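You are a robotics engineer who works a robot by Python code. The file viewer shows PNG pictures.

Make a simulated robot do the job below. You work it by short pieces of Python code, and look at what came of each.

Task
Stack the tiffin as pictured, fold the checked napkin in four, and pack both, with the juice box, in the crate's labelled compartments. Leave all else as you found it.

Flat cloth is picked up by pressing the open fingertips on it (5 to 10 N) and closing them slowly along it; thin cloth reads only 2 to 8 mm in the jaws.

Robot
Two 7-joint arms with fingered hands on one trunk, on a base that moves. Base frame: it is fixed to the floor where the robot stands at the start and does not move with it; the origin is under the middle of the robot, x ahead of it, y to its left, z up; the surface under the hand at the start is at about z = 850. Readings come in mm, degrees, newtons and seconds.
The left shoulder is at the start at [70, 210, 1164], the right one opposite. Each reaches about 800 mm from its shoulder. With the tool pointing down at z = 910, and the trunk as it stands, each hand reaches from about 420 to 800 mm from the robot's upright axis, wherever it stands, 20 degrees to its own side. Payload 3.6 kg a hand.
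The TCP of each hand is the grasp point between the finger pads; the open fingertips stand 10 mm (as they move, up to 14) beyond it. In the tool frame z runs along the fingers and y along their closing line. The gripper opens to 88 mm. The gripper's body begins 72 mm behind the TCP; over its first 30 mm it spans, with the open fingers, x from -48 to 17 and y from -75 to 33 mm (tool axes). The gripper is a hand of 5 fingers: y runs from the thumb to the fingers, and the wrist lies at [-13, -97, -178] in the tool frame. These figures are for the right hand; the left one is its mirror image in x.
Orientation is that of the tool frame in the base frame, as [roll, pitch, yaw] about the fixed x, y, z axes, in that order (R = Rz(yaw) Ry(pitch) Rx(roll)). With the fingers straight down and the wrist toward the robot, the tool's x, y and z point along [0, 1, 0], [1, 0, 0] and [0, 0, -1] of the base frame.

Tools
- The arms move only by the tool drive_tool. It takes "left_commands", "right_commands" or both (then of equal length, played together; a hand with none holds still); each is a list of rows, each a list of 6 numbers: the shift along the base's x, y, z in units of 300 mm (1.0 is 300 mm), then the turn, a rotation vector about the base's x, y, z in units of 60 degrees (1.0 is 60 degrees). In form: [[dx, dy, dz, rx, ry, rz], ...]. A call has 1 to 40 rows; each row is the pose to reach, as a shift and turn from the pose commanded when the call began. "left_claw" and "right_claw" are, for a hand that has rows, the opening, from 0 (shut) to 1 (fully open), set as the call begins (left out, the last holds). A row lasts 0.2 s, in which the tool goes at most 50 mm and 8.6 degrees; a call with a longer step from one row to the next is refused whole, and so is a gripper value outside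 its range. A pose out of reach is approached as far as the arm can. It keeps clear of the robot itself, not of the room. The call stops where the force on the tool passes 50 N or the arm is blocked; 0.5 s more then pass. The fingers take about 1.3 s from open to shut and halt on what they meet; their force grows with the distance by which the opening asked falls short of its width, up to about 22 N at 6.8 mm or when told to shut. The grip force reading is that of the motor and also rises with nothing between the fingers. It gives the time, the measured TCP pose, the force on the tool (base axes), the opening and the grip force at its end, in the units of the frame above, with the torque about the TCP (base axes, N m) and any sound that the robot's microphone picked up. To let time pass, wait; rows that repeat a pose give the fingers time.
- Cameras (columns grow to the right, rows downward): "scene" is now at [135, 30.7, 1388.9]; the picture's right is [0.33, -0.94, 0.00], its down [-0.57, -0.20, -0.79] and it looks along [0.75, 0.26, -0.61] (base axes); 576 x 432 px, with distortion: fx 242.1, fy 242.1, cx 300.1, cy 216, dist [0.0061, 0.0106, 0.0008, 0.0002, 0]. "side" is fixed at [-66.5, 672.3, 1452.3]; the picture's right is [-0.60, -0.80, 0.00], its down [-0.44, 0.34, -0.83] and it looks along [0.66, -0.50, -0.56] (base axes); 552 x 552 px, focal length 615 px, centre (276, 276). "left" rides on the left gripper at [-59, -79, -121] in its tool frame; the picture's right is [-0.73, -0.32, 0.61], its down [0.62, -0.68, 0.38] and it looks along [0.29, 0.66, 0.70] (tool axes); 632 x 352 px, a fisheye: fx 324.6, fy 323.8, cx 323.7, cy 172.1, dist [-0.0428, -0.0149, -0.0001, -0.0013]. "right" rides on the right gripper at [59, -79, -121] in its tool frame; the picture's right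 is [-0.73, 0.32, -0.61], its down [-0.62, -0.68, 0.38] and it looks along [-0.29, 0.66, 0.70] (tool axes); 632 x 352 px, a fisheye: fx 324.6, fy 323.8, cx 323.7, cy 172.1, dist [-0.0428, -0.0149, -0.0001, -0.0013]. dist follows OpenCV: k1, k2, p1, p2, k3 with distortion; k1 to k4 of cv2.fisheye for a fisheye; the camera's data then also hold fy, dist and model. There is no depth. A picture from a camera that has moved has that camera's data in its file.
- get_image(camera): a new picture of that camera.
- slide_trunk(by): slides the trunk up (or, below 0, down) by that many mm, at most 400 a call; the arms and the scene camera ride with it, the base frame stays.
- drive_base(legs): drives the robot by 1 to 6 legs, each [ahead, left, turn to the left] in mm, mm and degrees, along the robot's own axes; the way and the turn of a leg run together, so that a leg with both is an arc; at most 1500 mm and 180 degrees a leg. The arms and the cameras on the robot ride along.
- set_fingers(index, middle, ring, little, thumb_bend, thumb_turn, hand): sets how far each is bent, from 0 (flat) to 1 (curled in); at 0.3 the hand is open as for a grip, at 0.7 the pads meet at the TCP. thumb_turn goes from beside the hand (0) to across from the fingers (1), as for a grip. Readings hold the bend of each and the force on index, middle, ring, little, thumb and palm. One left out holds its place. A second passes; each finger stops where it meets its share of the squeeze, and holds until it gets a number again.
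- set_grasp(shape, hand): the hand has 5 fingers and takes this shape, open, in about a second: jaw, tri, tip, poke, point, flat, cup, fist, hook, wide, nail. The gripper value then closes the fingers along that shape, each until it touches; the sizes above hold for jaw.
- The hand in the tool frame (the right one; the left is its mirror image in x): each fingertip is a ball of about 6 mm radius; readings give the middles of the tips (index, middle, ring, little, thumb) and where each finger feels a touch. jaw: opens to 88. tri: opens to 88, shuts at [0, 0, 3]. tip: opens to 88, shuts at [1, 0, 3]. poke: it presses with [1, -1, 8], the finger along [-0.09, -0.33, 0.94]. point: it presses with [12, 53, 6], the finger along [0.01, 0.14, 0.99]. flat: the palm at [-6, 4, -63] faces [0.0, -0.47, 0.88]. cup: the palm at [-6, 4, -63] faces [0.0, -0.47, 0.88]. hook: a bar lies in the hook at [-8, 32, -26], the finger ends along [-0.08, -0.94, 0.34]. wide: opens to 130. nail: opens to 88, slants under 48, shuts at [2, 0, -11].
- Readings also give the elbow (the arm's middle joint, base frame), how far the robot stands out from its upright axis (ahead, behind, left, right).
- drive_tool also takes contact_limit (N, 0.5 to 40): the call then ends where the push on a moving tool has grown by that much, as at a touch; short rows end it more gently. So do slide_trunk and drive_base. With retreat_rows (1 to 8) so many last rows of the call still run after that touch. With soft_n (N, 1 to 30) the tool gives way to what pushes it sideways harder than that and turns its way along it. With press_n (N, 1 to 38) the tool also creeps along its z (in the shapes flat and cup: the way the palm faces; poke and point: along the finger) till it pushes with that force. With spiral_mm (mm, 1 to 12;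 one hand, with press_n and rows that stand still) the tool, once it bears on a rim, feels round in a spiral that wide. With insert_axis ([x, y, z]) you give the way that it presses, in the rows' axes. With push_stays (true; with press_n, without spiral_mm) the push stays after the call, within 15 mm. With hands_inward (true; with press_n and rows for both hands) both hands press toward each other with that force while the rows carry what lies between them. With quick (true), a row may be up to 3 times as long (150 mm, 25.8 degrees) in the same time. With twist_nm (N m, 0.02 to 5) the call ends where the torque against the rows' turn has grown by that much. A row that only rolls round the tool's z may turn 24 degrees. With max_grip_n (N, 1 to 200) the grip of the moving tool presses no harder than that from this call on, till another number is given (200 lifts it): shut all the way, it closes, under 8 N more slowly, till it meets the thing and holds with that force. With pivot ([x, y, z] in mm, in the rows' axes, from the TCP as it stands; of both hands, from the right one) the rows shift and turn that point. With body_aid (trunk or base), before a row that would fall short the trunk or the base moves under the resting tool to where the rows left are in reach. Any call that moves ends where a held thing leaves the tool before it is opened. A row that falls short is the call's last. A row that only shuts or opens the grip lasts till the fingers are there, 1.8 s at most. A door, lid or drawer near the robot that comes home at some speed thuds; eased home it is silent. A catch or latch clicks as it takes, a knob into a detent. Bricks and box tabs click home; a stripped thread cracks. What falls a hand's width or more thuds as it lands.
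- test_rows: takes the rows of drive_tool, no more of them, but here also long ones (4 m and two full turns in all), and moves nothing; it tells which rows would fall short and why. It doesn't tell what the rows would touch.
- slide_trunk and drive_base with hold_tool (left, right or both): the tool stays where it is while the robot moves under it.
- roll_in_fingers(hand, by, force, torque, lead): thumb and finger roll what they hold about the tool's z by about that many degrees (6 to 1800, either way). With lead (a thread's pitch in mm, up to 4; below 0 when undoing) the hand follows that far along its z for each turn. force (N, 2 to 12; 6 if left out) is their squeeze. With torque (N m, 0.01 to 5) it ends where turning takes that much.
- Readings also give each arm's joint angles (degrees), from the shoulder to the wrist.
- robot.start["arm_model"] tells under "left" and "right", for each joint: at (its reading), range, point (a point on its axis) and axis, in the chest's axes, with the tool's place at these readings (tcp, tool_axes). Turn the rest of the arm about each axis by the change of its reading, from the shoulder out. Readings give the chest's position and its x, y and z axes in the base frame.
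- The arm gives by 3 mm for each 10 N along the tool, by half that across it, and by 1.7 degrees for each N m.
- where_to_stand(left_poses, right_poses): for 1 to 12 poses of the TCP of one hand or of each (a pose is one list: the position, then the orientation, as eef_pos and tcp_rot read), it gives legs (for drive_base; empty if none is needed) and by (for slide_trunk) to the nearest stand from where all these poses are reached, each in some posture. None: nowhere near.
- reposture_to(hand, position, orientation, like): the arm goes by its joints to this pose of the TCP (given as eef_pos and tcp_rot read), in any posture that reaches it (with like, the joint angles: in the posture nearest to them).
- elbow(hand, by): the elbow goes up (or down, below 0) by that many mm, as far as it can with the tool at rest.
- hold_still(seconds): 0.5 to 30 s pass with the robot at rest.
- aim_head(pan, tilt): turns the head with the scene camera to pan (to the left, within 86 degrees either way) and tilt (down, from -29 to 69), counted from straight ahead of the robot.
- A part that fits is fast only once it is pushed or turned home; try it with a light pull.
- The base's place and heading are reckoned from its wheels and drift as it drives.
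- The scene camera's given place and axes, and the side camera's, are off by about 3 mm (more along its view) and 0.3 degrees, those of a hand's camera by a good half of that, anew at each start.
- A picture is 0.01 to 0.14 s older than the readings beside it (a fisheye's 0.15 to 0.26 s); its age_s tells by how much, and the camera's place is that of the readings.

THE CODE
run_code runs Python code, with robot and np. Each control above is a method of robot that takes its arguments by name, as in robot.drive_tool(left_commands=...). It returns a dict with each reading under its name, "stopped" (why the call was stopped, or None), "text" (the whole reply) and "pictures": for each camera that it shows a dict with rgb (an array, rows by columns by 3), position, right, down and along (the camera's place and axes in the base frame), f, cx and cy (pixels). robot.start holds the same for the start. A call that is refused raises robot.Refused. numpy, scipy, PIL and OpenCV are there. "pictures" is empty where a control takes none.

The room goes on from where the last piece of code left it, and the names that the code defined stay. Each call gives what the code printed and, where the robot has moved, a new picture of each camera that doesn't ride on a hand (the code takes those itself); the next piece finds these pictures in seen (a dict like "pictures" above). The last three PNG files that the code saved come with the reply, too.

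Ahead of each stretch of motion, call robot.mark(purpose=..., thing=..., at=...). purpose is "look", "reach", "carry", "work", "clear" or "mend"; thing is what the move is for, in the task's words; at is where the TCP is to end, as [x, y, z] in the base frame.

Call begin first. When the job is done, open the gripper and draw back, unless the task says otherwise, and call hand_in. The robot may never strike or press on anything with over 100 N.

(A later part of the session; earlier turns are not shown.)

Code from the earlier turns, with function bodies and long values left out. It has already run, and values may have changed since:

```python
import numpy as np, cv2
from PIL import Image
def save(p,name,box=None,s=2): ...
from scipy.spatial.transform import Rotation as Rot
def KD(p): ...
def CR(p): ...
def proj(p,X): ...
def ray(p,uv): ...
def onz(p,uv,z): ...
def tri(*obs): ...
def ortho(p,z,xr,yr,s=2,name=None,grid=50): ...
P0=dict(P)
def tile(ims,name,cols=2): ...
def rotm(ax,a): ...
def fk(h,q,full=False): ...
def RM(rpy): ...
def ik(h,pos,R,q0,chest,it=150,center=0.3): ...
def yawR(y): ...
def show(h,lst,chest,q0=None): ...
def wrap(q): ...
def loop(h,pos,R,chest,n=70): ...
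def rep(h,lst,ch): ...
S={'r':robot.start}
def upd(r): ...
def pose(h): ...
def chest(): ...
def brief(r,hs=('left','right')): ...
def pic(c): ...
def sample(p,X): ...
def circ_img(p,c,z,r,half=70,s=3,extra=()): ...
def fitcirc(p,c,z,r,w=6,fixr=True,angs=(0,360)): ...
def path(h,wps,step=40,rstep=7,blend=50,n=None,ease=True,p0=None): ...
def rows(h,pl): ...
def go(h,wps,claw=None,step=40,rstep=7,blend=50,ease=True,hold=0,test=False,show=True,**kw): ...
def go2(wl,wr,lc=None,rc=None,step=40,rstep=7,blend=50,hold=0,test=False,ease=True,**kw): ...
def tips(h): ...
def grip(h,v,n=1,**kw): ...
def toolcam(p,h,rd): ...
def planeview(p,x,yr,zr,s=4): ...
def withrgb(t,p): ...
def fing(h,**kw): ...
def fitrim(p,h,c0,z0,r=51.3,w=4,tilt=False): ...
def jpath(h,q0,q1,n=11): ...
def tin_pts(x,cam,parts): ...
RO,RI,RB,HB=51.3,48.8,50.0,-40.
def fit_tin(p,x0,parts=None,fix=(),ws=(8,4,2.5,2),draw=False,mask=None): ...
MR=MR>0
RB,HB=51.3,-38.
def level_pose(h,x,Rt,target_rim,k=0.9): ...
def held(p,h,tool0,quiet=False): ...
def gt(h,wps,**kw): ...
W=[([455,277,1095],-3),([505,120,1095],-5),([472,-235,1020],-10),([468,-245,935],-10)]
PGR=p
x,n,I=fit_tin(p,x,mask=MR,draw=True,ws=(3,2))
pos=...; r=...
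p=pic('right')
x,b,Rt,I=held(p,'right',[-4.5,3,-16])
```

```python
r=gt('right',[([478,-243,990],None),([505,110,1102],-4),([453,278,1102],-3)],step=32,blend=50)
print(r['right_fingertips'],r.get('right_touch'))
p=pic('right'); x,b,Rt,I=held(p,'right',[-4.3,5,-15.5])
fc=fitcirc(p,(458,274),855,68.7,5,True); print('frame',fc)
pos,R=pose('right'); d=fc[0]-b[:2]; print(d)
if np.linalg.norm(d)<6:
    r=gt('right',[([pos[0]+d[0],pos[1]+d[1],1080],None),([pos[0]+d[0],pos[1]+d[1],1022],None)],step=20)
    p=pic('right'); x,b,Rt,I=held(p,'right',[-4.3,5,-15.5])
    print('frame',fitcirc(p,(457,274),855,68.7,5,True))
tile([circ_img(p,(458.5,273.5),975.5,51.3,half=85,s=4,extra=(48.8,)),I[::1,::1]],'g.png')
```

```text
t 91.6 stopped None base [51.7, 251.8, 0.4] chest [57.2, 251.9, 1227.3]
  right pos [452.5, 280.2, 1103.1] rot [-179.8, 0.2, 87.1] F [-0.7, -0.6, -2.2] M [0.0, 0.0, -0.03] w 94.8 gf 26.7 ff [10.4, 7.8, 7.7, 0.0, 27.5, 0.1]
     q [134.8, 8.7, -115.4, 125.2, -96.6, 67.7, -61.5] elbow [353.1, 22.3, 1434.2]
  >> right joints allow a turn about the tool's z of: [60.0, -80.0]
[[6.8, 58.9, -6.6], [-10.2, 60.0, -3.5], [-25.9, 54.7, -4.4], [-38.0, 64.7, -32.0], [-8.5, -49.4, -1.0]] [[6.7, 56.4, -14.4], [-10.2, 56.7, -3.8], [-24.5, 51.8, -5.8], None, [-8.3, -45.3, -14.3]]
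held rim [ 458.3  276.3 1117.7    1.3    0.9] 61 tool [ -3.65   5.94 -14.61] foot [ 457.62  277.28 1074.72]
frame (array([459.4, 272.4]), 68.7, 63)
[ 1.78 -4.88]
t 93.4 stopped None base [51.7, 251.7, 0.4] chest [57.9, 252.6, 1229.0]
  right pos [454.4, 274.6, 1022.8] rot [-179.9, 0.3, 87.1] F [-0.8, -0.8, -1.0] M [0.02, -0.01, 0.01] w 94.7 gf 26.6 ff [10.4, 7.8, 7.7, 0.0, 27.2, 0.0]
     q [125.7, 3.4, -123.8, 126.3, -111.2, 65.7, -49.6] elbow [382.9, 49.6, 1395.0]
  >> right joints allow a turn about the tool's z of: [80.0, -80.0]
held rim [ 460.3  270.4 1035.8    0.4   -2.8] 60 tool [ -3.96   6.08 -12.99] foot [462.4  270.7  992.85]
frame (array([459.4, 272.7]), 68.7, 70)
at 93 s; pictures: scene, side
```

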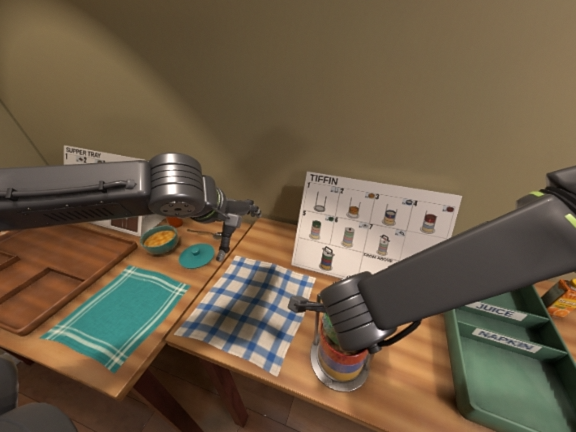

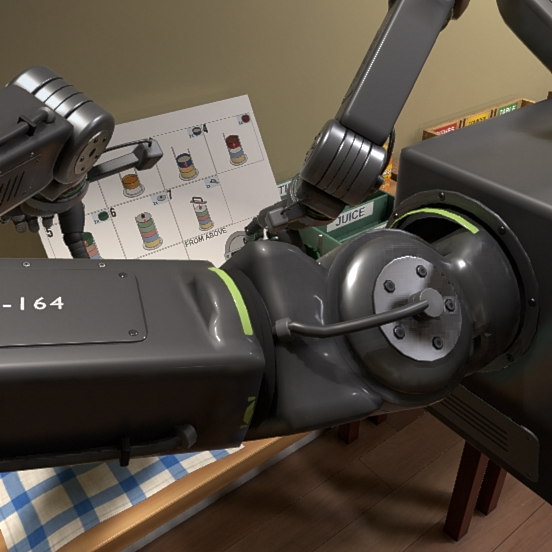

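View /workdir/runs/start0/g.png

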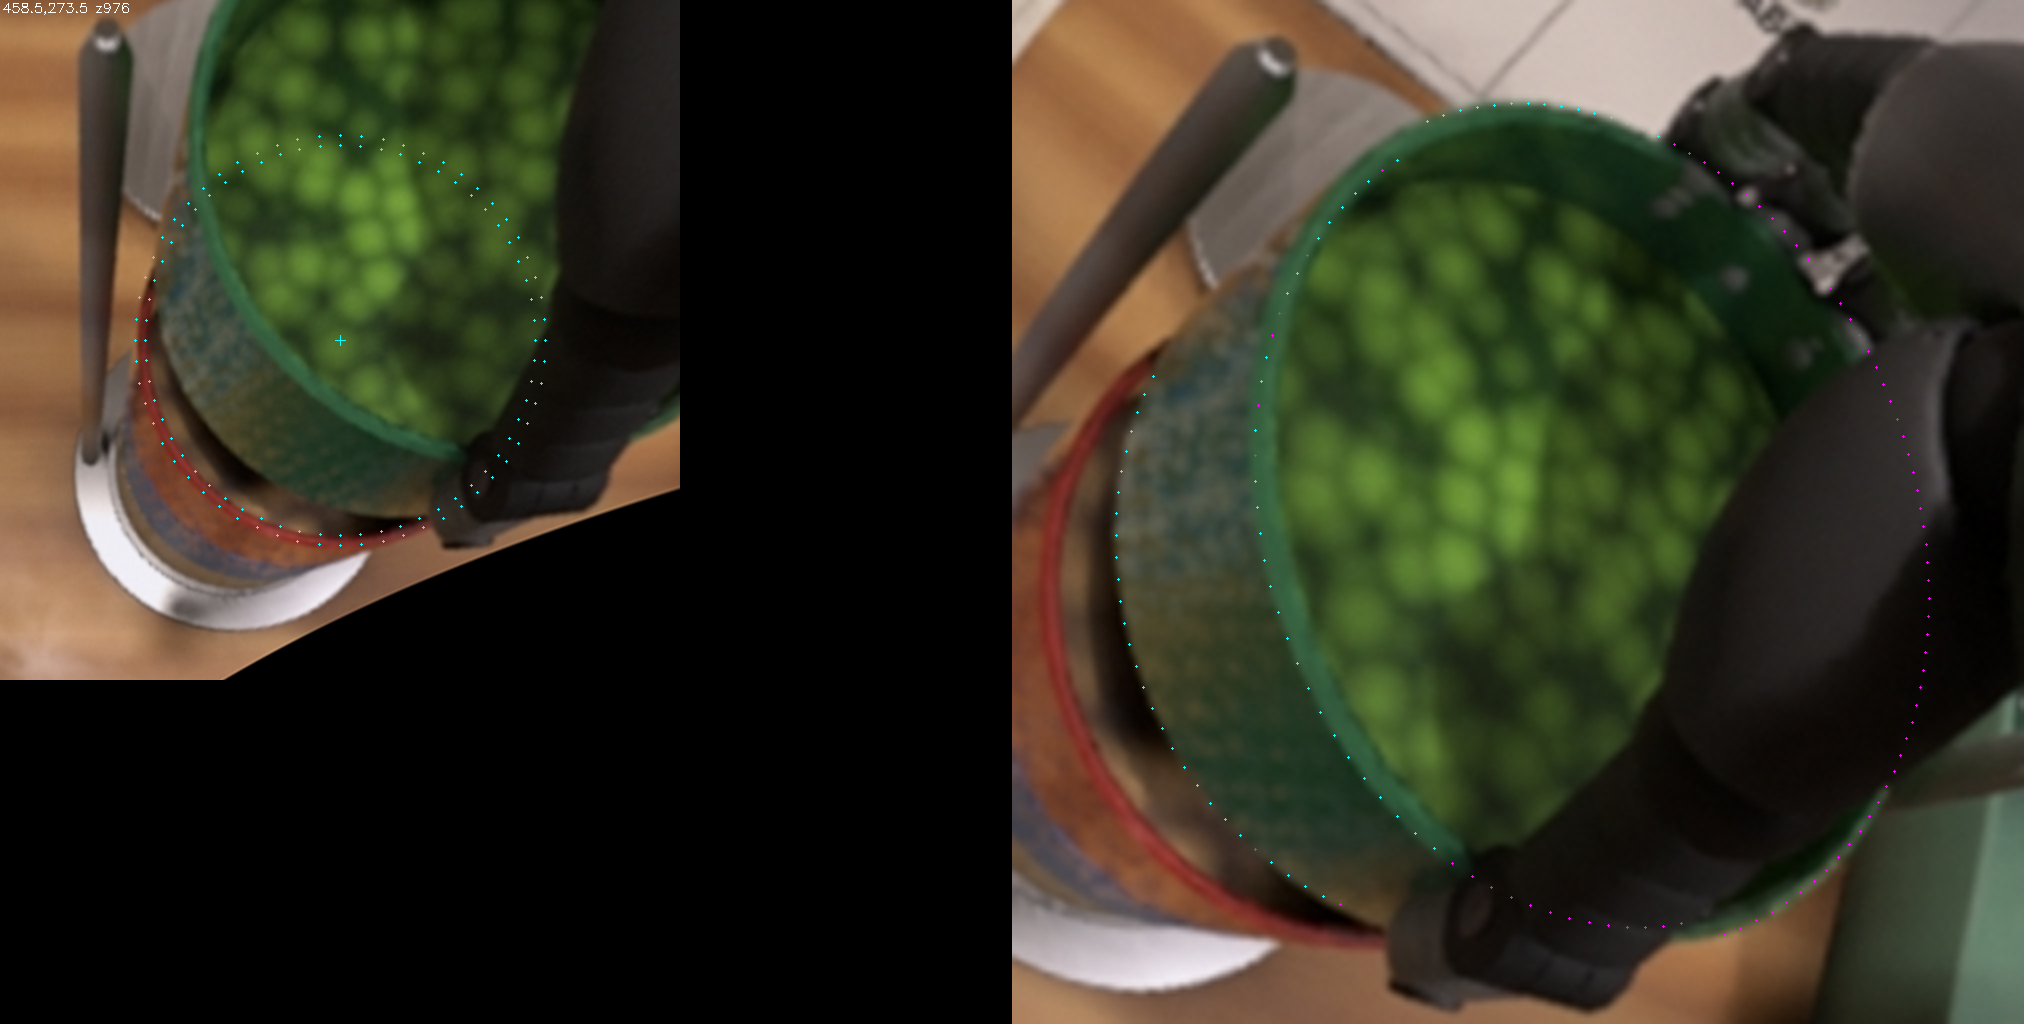

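```python
x=np.array([460.2,270.6,1037.4,1.2,0.8]); Rt=Rot.from_rotvec(np.radians([1.2,0.8,0])).as_matrix()
p1,R1=level_pose('right',x,Rt,[458.5,273.3,1026]); p2=p1+[0,0,-17]; print(p1)
r=go('right',[(p1,R1),(p2,R1)],step=4,rstep=1,blend=3,ease=False,contact_limit=6)
print(r['right_fingertips'],r.get('right_touch'))
p=pic('right'); save(p,'r.png'); x,b,Rt,I=held(p,'right',[-3.7,5.5,-15])
print('frame',fitcirc(p,(457,274),855,68.7,5,True))
```

```text
[ 452.88  277.02 1011.26]
t 95.7 stopped stopped in row 8 (right hand): the force on the tool changed by as much as was asked; the commanded pose now lies on the row's line, as far along as the tool got base [51.7, 251.7, 0.4] chest [57.7, 252.7, 1228.9]
  right pos [453.0, 277.4, 998.4] rot [179.4, 1.5, 87.2] F [-0.8, 0.2, -0.9] M [0.0, 0.01, 0.01] w 94.9 gf 27.4 ff [10.5, 7.8, 7.6, 0.0, 27.8, 0.0]
     q [122.6, 0.1, -125.8, 125.2, -114.4, 67.3, -46.3] elbow [396.0, 65.6, 1381.7]
  >> right joints allow a turn about the tool's z of: [80.0, -100.0] | stopped in row 8 (right hand): the force on the tool changed by as much as was asked; the commanded pose now lies on the row's line, as far along as the tool got
[[6.8, 58.9, -6.6], [-10.2, 60.0, -3.5], [-25.9, 54.7, -4.4], [-38.0, 64.7, -32.0], [-8.5, -49.4, -1.0]] [[6.1, 56.4, -14.7], [-10.1, 57.2, -3.8], [-25.1, 52.9, -3.8], None, [-8.2, -44.8, -14.9]]
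held rim [ 459.   272.8 1014.1   -1.1   -0.9] 55 tool [ -4.71   6.38 -15.52] foot [459.68 271.97 971.11]
frame (array([458.9, 272.5]), 68.7, 67)
at 96 s; pictures: scene, side, r.png
```

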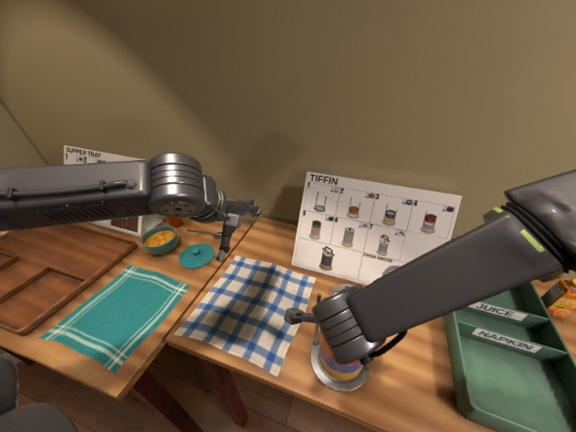

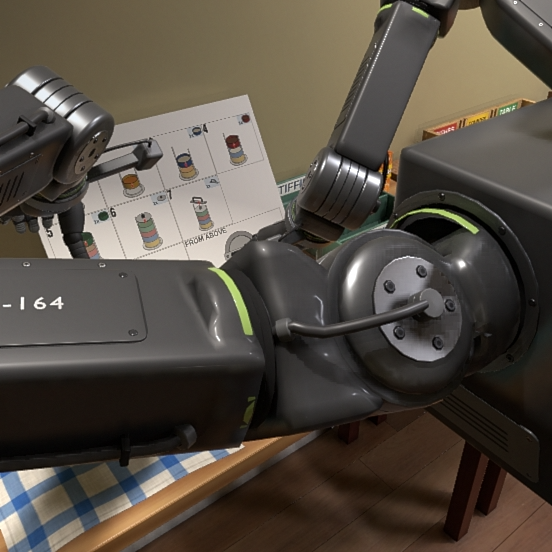

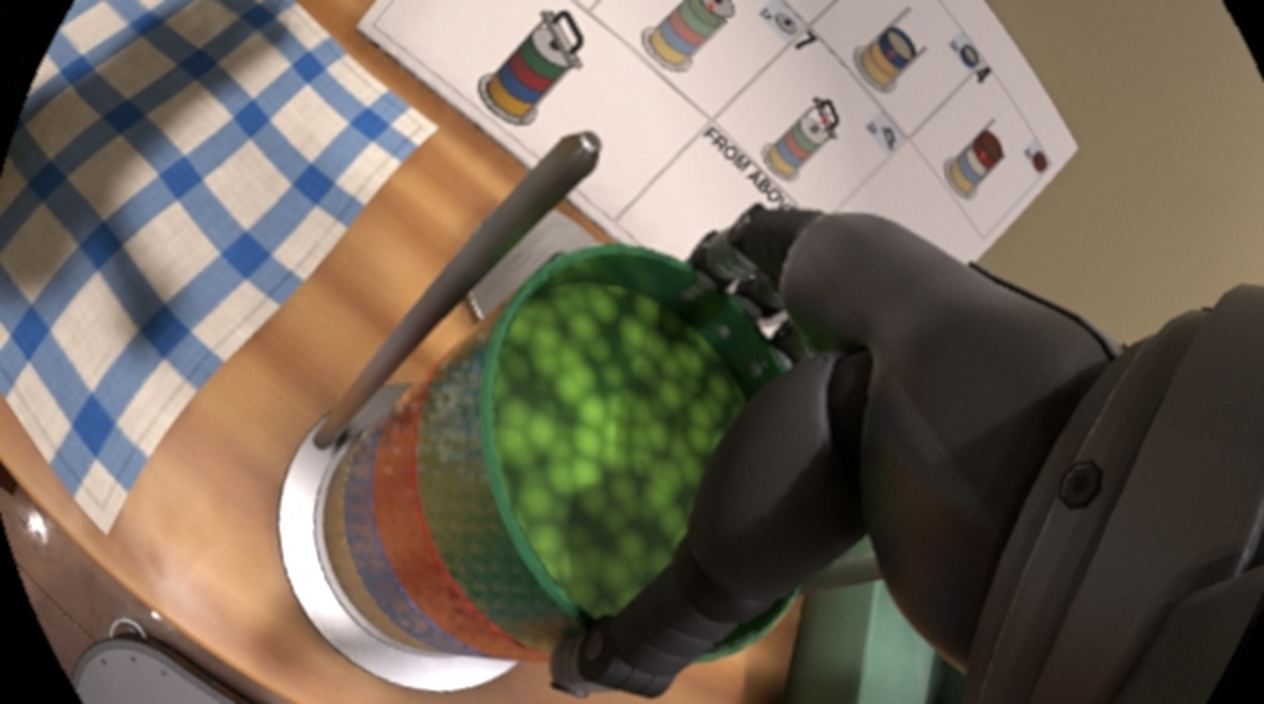

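```python
robot.mark(purpose='clear',thing='green tin',at=[455,277,1095])
r=grip('right',1.0,n=3)
r=gt('right',[([454,277,1095],-3)],step=30)
p=pic('right'); PT=p; save(p,'r.png'); print('green',fit_tin(p,[458.5,273.5,1013.5,0,0],mask=MR,ws=(3,2,1.5),parts=[(RO,0,75,285),(RO,0,-70,70),(RB,HB,-45,45)]))
save(PGR,'h.png',(280,50,400,200),7)
pl=pic('left'); print('lid by left',fitcirc(pl,(611,281),855,52.5,6,True)); save(pl,'l.png')
```

```text
t 96.9 stopped None base [51.7, 251.7, 0.4] chest [57.7, 252.6, 1229.0]
  right pos [452.9, 277.3, 998.5] rot [179.5, 1.6, 87.1] F [-0.8, 0.6, 0.2] M [-0.02, -0.01, 0.0] w 125.0 gf 0.0 ff [0.1, 0.1, 0.0, 0.0, 0.0, 0.0]
     q [122.6, 0.1, -125.8, 125.3, -114.5, 67.2, -46.3] elbow [396.0, 65.6, 1381.7]
  >> right joints allow a turn about the tool's z of: [80.0, -100.0]
  tips [[6.1, 68.3, -11.4], [-9.2, 68.4, -10.4], [-25.1, 69.0, -12.9], [-37.5, 64.2, -30.4], [-5.3, -66.2, -9.6]] bend [0.15, 0.16, 0.14, 0.0, 0.0, 1.0]
{}
t 98.6 stopped None base [51.7, 251.7, 0.4] chest [57.6, 252.5, 1228.6]
  right pos [455.5, 276.7, 1094.4] rot [180.0, 0.2, 87.0] F [-0.6, -0.2, 0.4] M [0.01, -0.03, 0.01] w 129.2 gf 0.1 ff [0.0, 0.0, 0.0, 0.0, 0.0, 0.1]
     q [133.6, 8.8, -116.5, 125.7, -99.0, 67.5, -60.3] elbow [356.7, 21.0, 1431.0]
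  >> right joints allow a turn about the tool's z of: [70.0, -80.0]
green (array([ 460.6,  273.9, 1015.7,    0.6,    1. ]), 96)
lid by left (array([609.1, 278.7]), 52.5, 100)
at 99 s; pictures: scene, side, r.png, h.png, l.png
```

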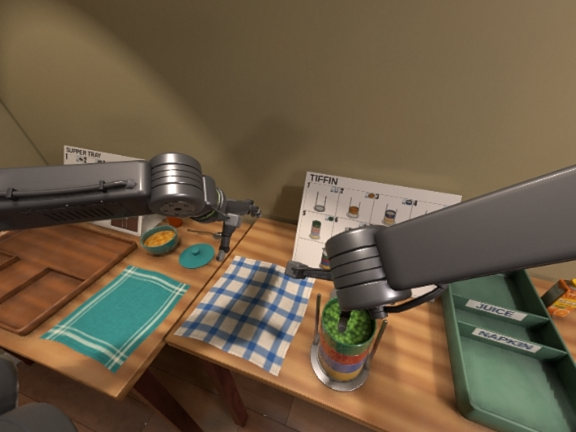

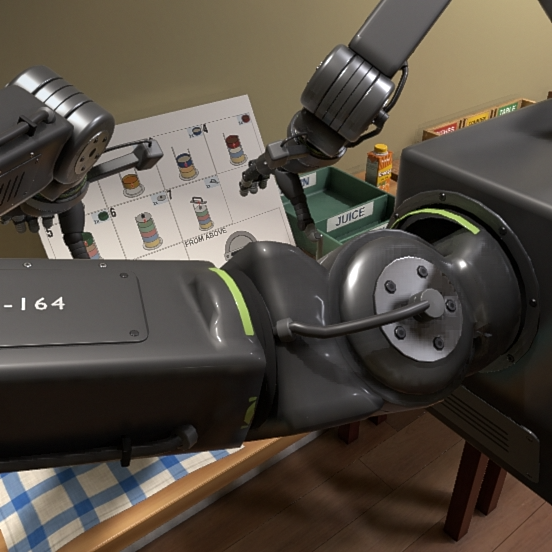

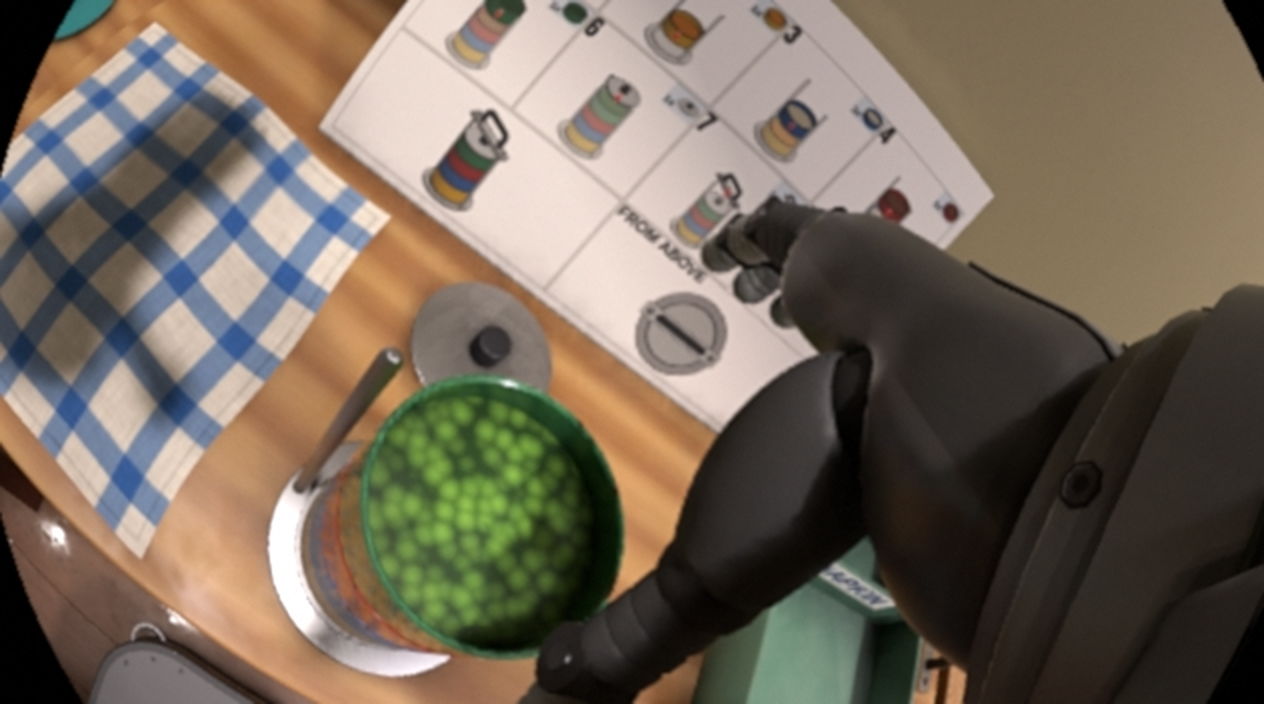

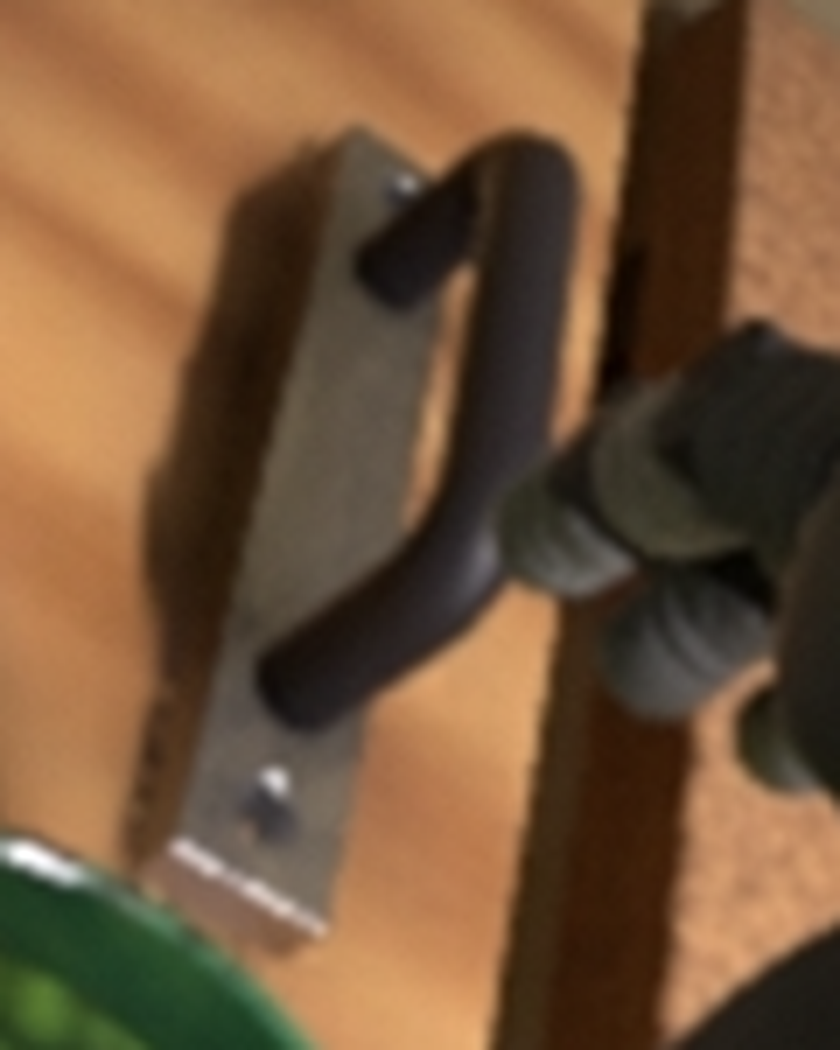

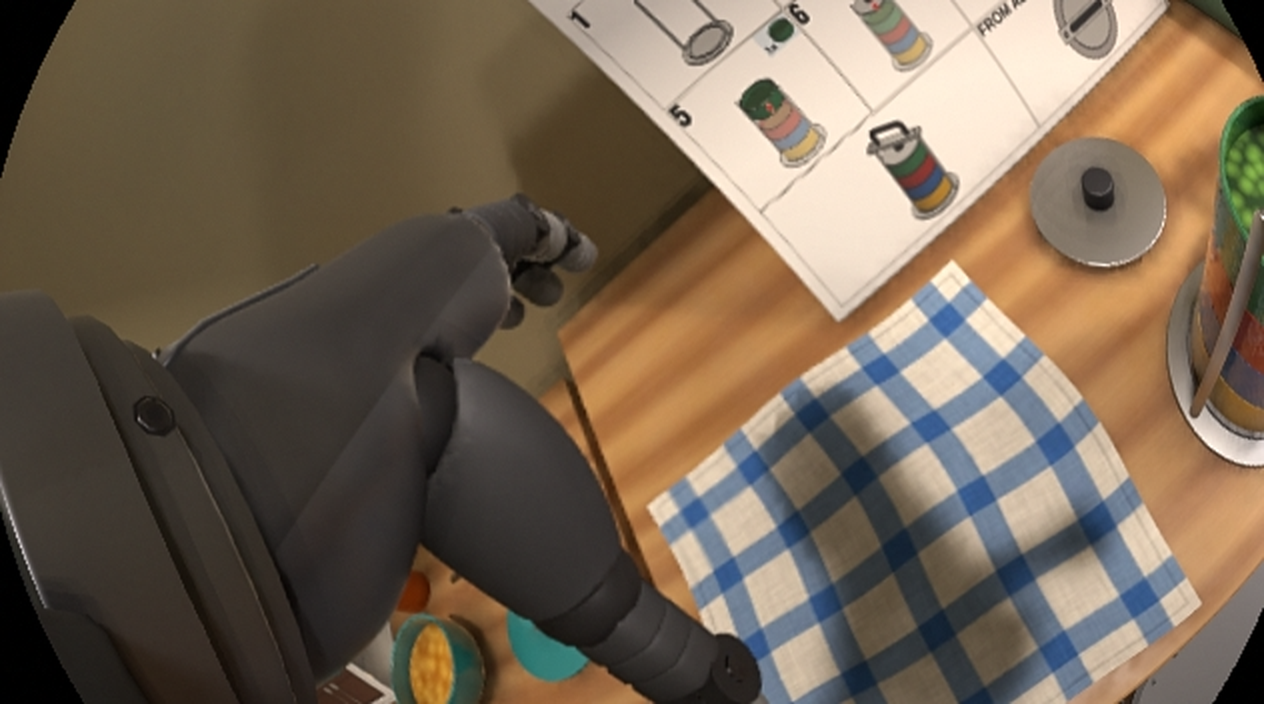

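```python
H=lambda u,v:(280+u/7-0.43,50+v/7-0.43)
for z in (860,862,864):
    a=onz(PGR,H(270,803),z)[0]; b=onz(PGR,H(402,192),z)[0]; print(z,a,b,np.linalg.norm(a-b),'corners',onz(PGR,[H(172,845),H(328,930),H(352,124)],z))
def onplane(p,uv,P0_,n):
    d=ray(p,uv); t=((np.array(P0_)-p['position'])@n)/(d@n); return p['position']+d*t[:,None]
a=onz(PGR,H(270,803),863)[0]; b=onz(PGR,H(402,192),863)[0]; u=(b-a)/np.linalg.norm(b-a); n=np.cross(u,[0,0,1]); print(np.degrees(np.arctan2(u[1],u[0])),(a+b)/2)
print('tube',onplane(PGR,[H(530,220),H(505,400),H(490,490),H(300,695),H(388,280)],a,n))
a0=np.array([565,-278.6,864]);print('tube side',onplane(P0['side'],[(290+720/5,120+352/5),(290+810/5,120+388/5),(290+838/5,120+485/5),(290+672/5,120+415/5)],a0,n))
WR=[([520,120,1100],-10),([600,-170,1040],-65),([630,-272,965],-87.5)]
WL=[([590,380,1040],-55),([609,281,930],-70)]
go2(WL,WR,test=True)
go('right',WR+[([630,-272,895],-87.5),([625,-265,1000],-80),([520,110,1125],-10),([458,280,1125],-4)],test=True)
go('left',WL+[([609,281,868],-70),([600,290,1080],-50),([456,274,1090],-20),([456,274,1030],-20)],test=True)
```

```text
860 [ 577.31 -281.19  860.  ] [ 703.59 -276.35  860.  ] 126.36887878892028 corners [[ 563.38 -269.78  860.  ]
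 [ 564.91 -293.51  860.  ]
 [ 710.84 -264.17  860.  ]]
862 [ 575.56 -280.11  862.  ] [ 700.56 -275.32  862.  ] 125.08529444367994 corners [[ 561.77 -268.82  862.  ]
 [ 563.29 -292.3   862.  ]
 [ 707.74 -263.26  862.  ]]
864 [ 573.82 -279.03  864.  ] [ 697.53 -274.28  864.  ] 123.80171009843949 corners [[ 560.17 -267.85  864.  ]
 [ 561.66 -291.09  864.  ]
 [ 704.63 -262.34  864.  ]]
2.1960649681061137 [ 636.87 -277.18  863.  ]
tube [[ 658.6  -276.35  899.08]
 [ 620.59 -277.81  899.38]
 [ 604.45 -278.43  899.04]
 [ 591.21 -278.93  864.71]
 [ 674.85 -275.73  864.54]]
tube side [[ 647.38 -275.44  900.54]
 [ 602.69 -277.15  901.43]
 [ 582.16 -277.94  866.22]
 [ 666.07 -274.72  864.52]]
every row is in reach
left fingertips at the last pose, as now bent (base frame): [[627.0, 212.0, 943.0], [642.0, 217.0, 942.0], [655.0, 221.0, 945.0], [668.0, 232.0, 964.0], [585.0, 347.0, 943.0]]
right fingertips at the last pose, as now bent (base frame): [[636.0, -343.0, 977.0], [622.0, -343.0, 976.0], [608.0, -344.0, 979.0], [593.0, -338.0, 997.0], [625.0, -201.0, 977.0]]
every row is in reach
right fingertips at the last pose, as now bent (base frame): [[527.0, 280.0, 1137.0], [526.0, 266.0, 1136.0], [525.0, 252.0, 1139.0], [518.0, 237.0, 1157.0], [385.0, 285.0, 1137.0]]
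left hand would fall short: row 23, 24, 25, 26, 27 (row 23: the arm would meet the other arm; short by 27.0 mm and 5.0 degrees; the last pose is in reach with the trunk moved by 150.0 mm; with body_aid the robot looks for a place from which the rows are in reach)
left fingertips at the last pose, as now bent (base frame): [[520.0, 244.0, 1043.0], [526.0, 257.0, 1042.0], [531.0, 271.0, 1045.0], [531.0, 287.0, 1064.0], [389.0, 297.0, 1043.0]]
at 99 s; pictures: scene, side
```

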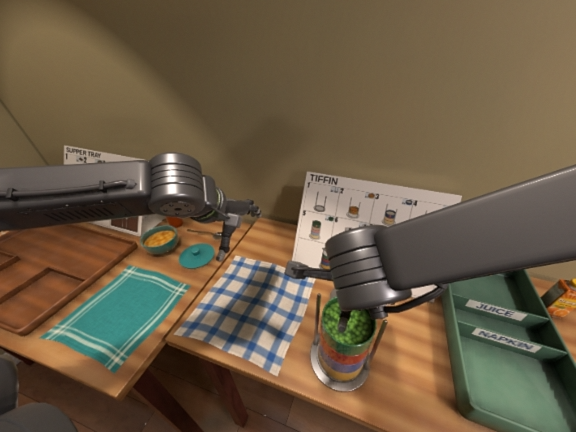

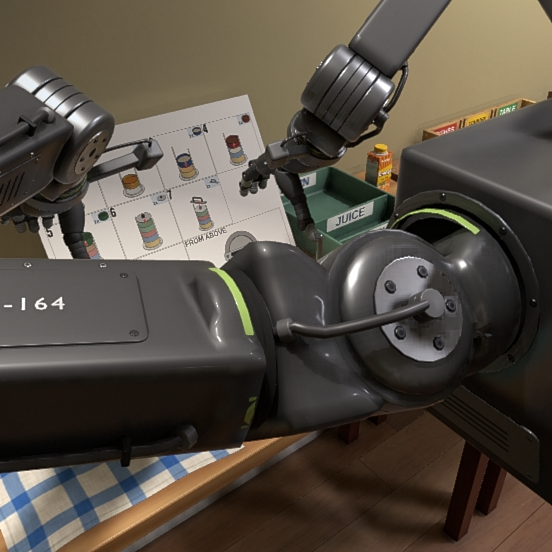

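```python
robot.mark(purpose='reach',thing='tiffin lid',at=[609,280,868])
upd(robot.set_grasp(shape='jaw',hand='right'))
r=upd(robot.set_grasp(shape='tri',hand='left')); print(r['left_fingertips'])
WR=[([520,120,1100],-10),([600,-170,1040],-65),([634,-274,960],-87.7)]
WL=[([570,440,1085],-45),([605,310,1000],-76),([609,281,920],-76)]
t=go2(WL,WR,test=True)
if t.startswith('every'):
    r=go2(WL,WR,lc=0.6,rc=0.55)
    print(r['left_fingertips'],r['right_fingertips'])
    pl=pic('left'); pr=pic('right'); save(pl,'l.png'); save(pr,'r.png')
    print('lid',fitcirc(pl,(609,280),855,52.5,6,False))
```

```text
[[-6.8, 50.8, 1.7], [7.7, 52.2, 1.5], [21.5, -5.2, -43.5], [31.3, -6.3, -45.8], [-0.1, -50.9, 0.7]]
every row is in reach
left fingertips at the last pose, as now bent (base frame): [[615.0, 229.0, 918.0], [629.0, 233.0, 918.0], [628.0, 290.0, 964.0], [637.0, 295.0, 966.0], [597.0, 330.0, 919.0]]
right fingertips at the last pose, as now bent (base frame): [[639.0, -322.0, 957.0], [625.0, -324.0, 956.0], [611.0, -326.0, 960.0], [599.0, -321.0, 975.0], [630.0, -223.0, 959.0]]
t 105.5 stopped None base [51.7, 251.7, 0.4] chest [60.4, 249.5, 1230.8]
  left pos [608.7, 282.2, 918.0] rot [-180.0, 0.0, 14.1] F [0.7, -0.7, 0.5] M [-0.02, 0.01, -0.04] w 52.1 gf 0.1 ff [0.0, 0.0, 0.0, 0.0, 0.0, 0.1]
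     q [86.0, 27.3, -108.7, 80.2, 112.7, -36.5, -37.3] elbow [404.6, 579.5, 1199.5]
  right pos [632.4, -272.8, 960.9] rot [-179.9, -0.1, 2.6] F [0.0, 0.6, 1.1] M [-0.01, -0.03, -0.02] w 48.3 gf 0.0 ff [0.1, 0.0, 0.0, 0.0, 0.0, 0.0]
     q [102.4, 49.6, -133.5, 63.9, -105.1, 71.3, -71.1] elbow [344.6, -178.5, 1255.8]
  >> left joints allow a turn about the tool's z of: [50.0, -10.0] | right joints allow a turn about the tool's z of: [20.0, -70.0]
[[-6.8, 31.5, 3.1], [8.0, 32.1, 2.5], [21.4, -5.9, -46.0], [31.3, -5.8, -52.2], [-0.4, -32.7, 2.2]] [[4.9, 29.8, 4.2], [-8.7, 29.5, 3.5], [-23.3, 31.9, 2.0], [-35.5, 32.2, -10.4], [0.1, -30.5, 2.4]]
lid (array([609.6, 282.5]), np.float64(53.1), 109)
at 106 s; pictures: scene, side, l.png, r.png
```

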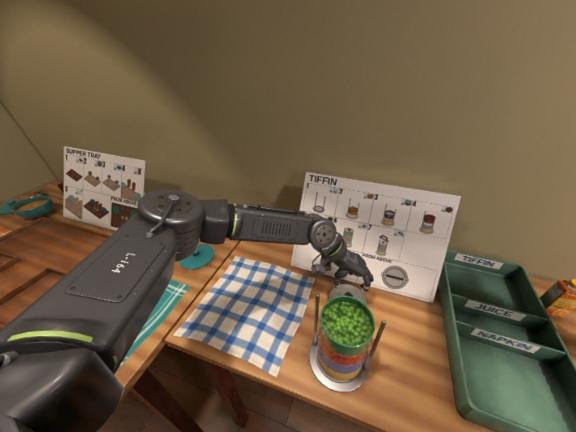

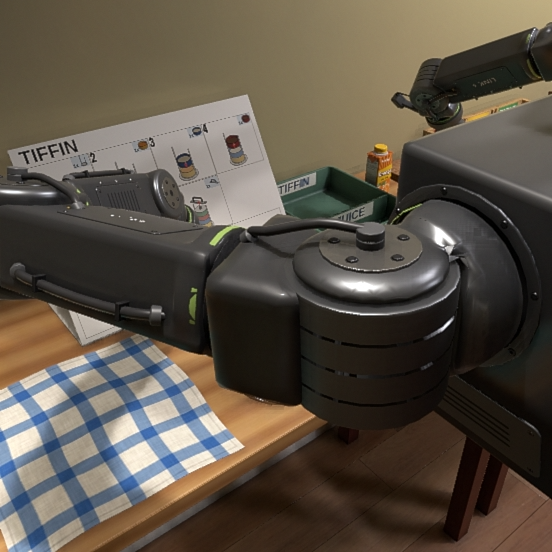

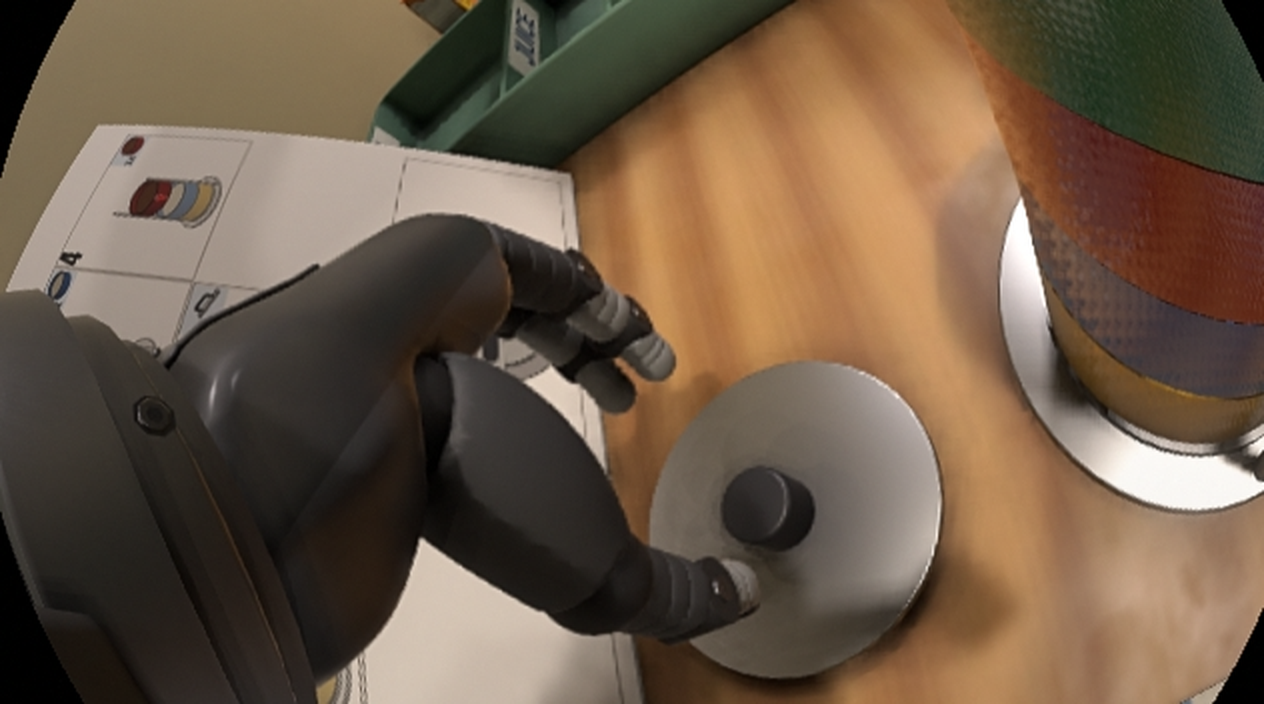

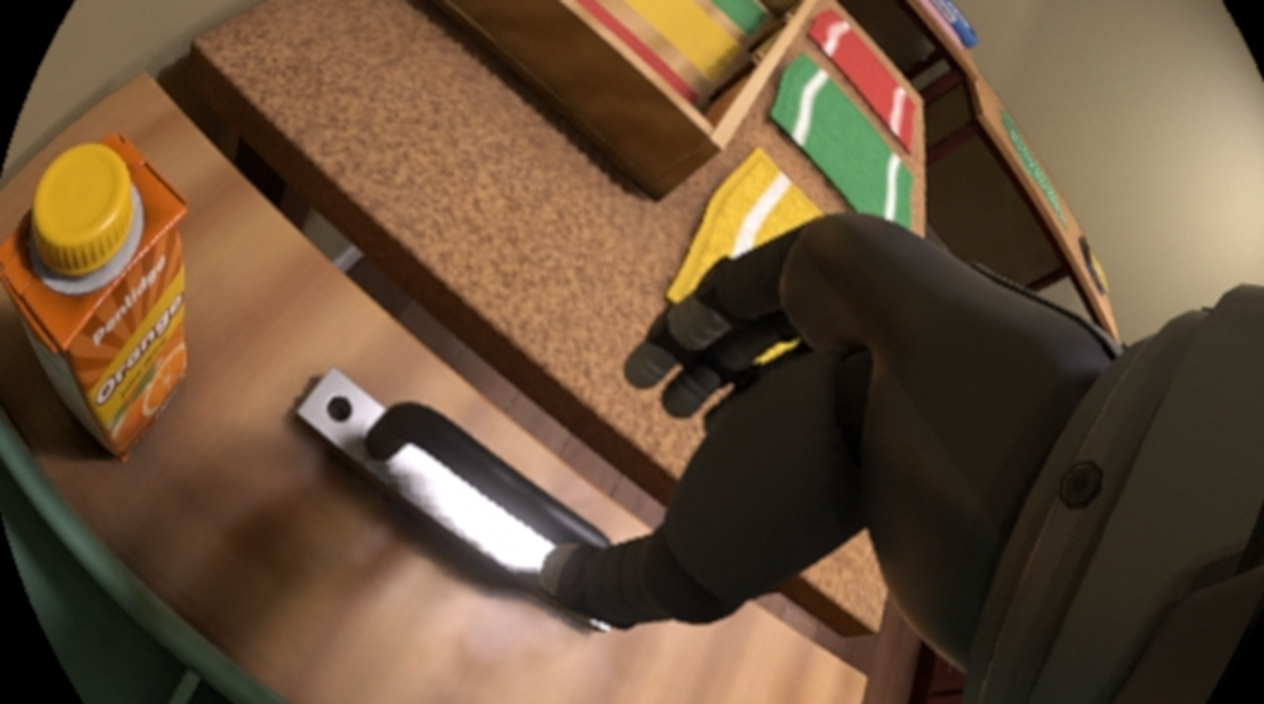

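```python
PH=pr
tile([circ_img(pl,(609,283),z,11.3,half=25,s=10) for z in (856,858,860,872,874,876)],'a.png',3)
for z in (855,857,859): print(z,fitcirc(pl,(609,283),z,52.5,4,False))
```

```text
855 (array([609.7, 282.5]), np.float64(53.1), 106)
857 (array([608.8, 283.2]), np.float64(52.6), 107)
859 (array([607.9, 283.9]), np.float64(52.0), 107)
at 106 s; pictures: a.png
```

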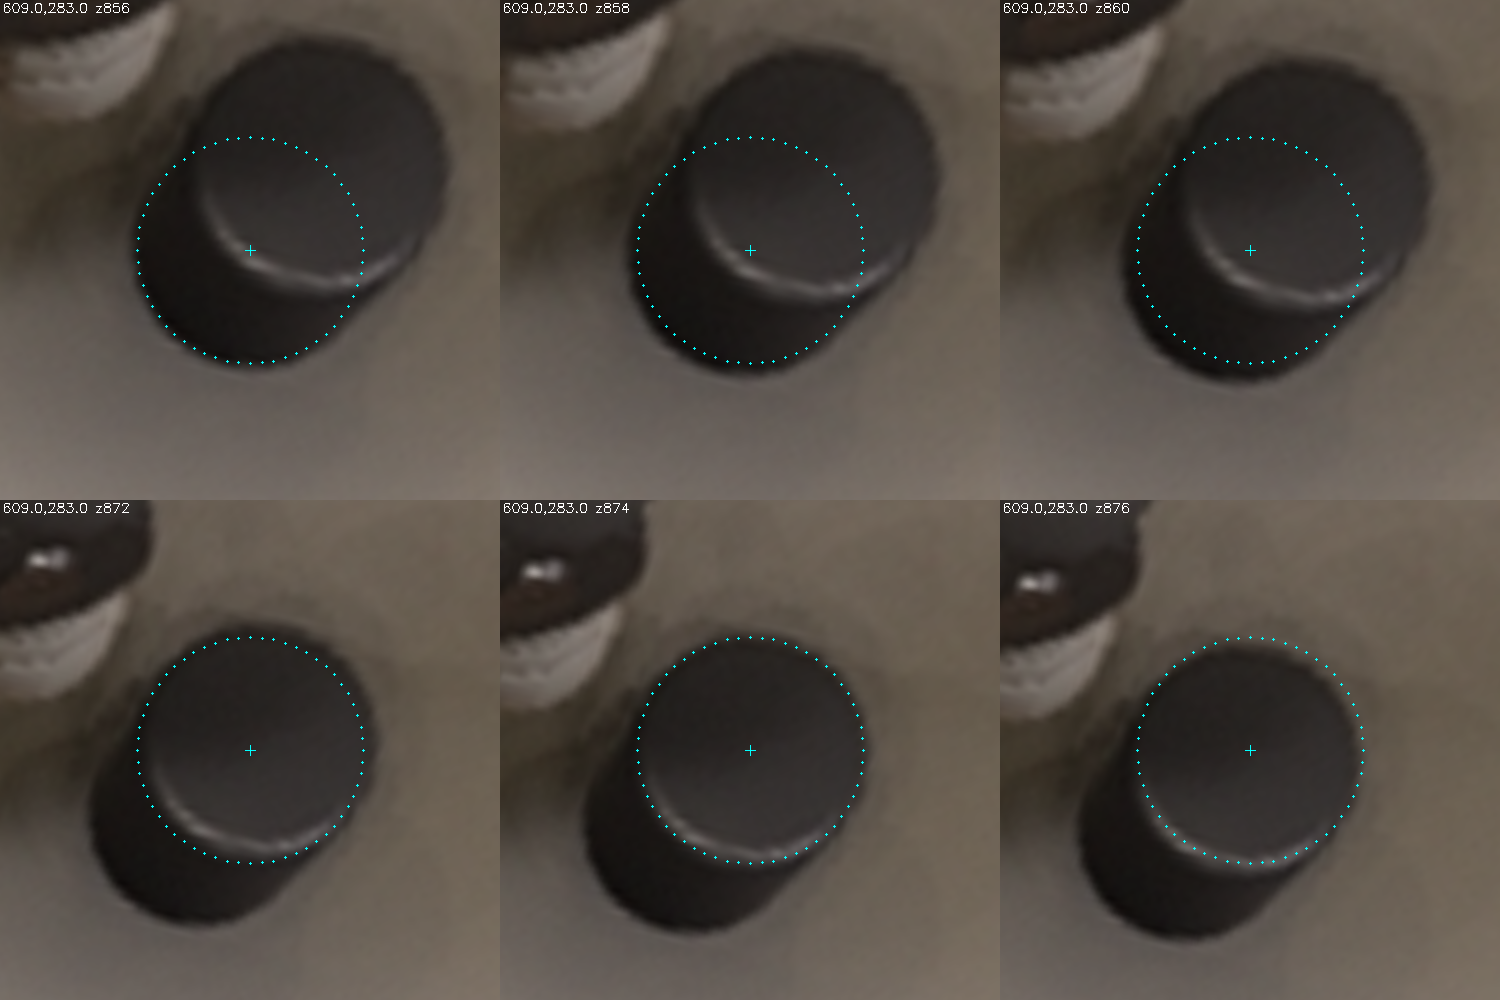

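```python
gt('left',[([609,283,868.5],None)],step=18)
r=grip('left',0.0,n=1,max_grip_n=14)
if r['left_gripper_width']>15 and r['left_grip_force']<8: r=grip('left',0.0,n=2)
if 15<r['left_gripper_width']<28:
    robot.mark(purpose='carry',thing='tiffin lid',at=[456,274,1029])
    pos,_=pose('left')
    r=gt('left',[(pos+[0,0,30],None)],step=12)
    print(r['left_fingertips'],r.get('left_touch'))
pl=pic('left'); save(pl,'l.png')
pos,R=pose('left'); print(fitcirc(pl,pos[:2],pos[2]-12.5,52.8,4,False))
```

```text
t 107.2 stopped None base [51.7, 251.7, 0.4] chest [59.2, 249.5, 1227.4]
  left pos [611.9, 281.8, 871.4] rot [-180.0, 0.0, 14.1] F [-0.2, -0.5, 0.6] M [0.0, 0.02, -0.01] w 52.1 gf 0.1 ff [0.0, 0.0, 0.0, 0.0, 0.0, 0.0]
     q [80.6, 24.8, -108.9, 74.2, 114.2, -34.2, -42.9] elbow [405.6, 566.2, 1172.4]
  >> left joints allow a turn about the tool's z of: [50.0, -10.0]
t 109.2 stopped None base [51.7, 251.7, 0.4] chest [59.3, 249.5, 1227.4]
  left pos [612.2, 281.9, 871.3] rot [-180.0, 0.0, 14.1] F [0.2, 0.4, -0.3] M [-0.02, 0.02, -0.03] w 18.7 gf 6.9 ff [1.5, 1.1, 0.0, 0.0, 2.5, 0.0]
     q [80.5, 24.8, -108.9, 74.2, 114.1, -34.2, -43.0] elbow [405.6, 566.2, 1172.4]
  >> left joints allow a turn about the tool's z of: [50.0, -10.0]
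  tips [[-8.6, 14.2, 2.9], [8.0, 11.0, 3.8], [21.4, -5.9, -46.0], [31.3, -5.8, -52.2], [0.1, -18.5, 2.1]] bend [0.63, 0.65, 0.95, 0.96, 0.59, 1.0]
{'left_touch': [[-6.6, 10.1, 2.9], [3.6, 7.8, 3.8], None, None, [-0.8, -12.5, 2.4]]}
t 110.2 stopped None base [51.7, 251.7, 0.4] chest [59.2, 249.6, 1227.4]
  left pos [612.1, 282.0, 871.4] rot [-180.0, 0.0, 14.1] F [0.4, -0.2, 0.3] M [-0.02, -0.03, -0.02] w 16.9 gf 11.1 ff [6.1, 4.0, 0.0, 0.0, 9.0, 0.1]
     q [80.5, 24.8, -108.8, 74.2, 114.1, -34.2, -43.0] elbow [405.6, 566.2, 1172.4]
  >> left joints allow a turn about the tool's z of: [50.0, -10.0]
  tips [[-6.8, 15.1, 2.5], [8.3, 11.0, 1.6], [21.1, -6.3, -52.5], [30.9, -4.9, -58.0], [-0.4, -15.2, 1.5]] bend [0.62, 0.66, 1.0, 1.0, 0.62, 1.0]
{'left_touch': [[-7.3, 11.4, 3.4], [5.3, 8.1, 4.0], None, None, [0.1, -11.0, 1.6]]}
t 111.7 stopped None base [51.7, 251.7, 0.4] chest [59.3, 249.6, 1227.4]
  left pos [609.0, 281.5, 902.3] rot [-180.0, 0.0, 14.1] F [-0.8, 0.2, 0.3] M [0.01, 0.03, 0.01] w 14.2 gf 13.7 ff [8.3, 4.7, 0.0, 0.0, 12.6, 0.0]
     q [84.2, 26.7, -108.6, 78.5, 112.9, -35.8, -39.0] elbow [410.1, 577.0, 1192.5]
  >> left joints allow a turn about the tool's z of: [50.0, -10.0]
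[[-9.1, 15.0, 4.0], [7.4, 11.6, 2.7], [21.6, -3.9, -55.6], [30.5, -5.0, -58.6], [-0.3, -14.3, 2.5]] [[-7.4, 12.7, 4.3], [4.0, 8.0, 3.8], None, None, [-0.4, -11.0, 1.8]]
(array([604.9, 281.6]), np.float64(51.3), 94)
at 112 s; pictures: scene, side, l.png
```

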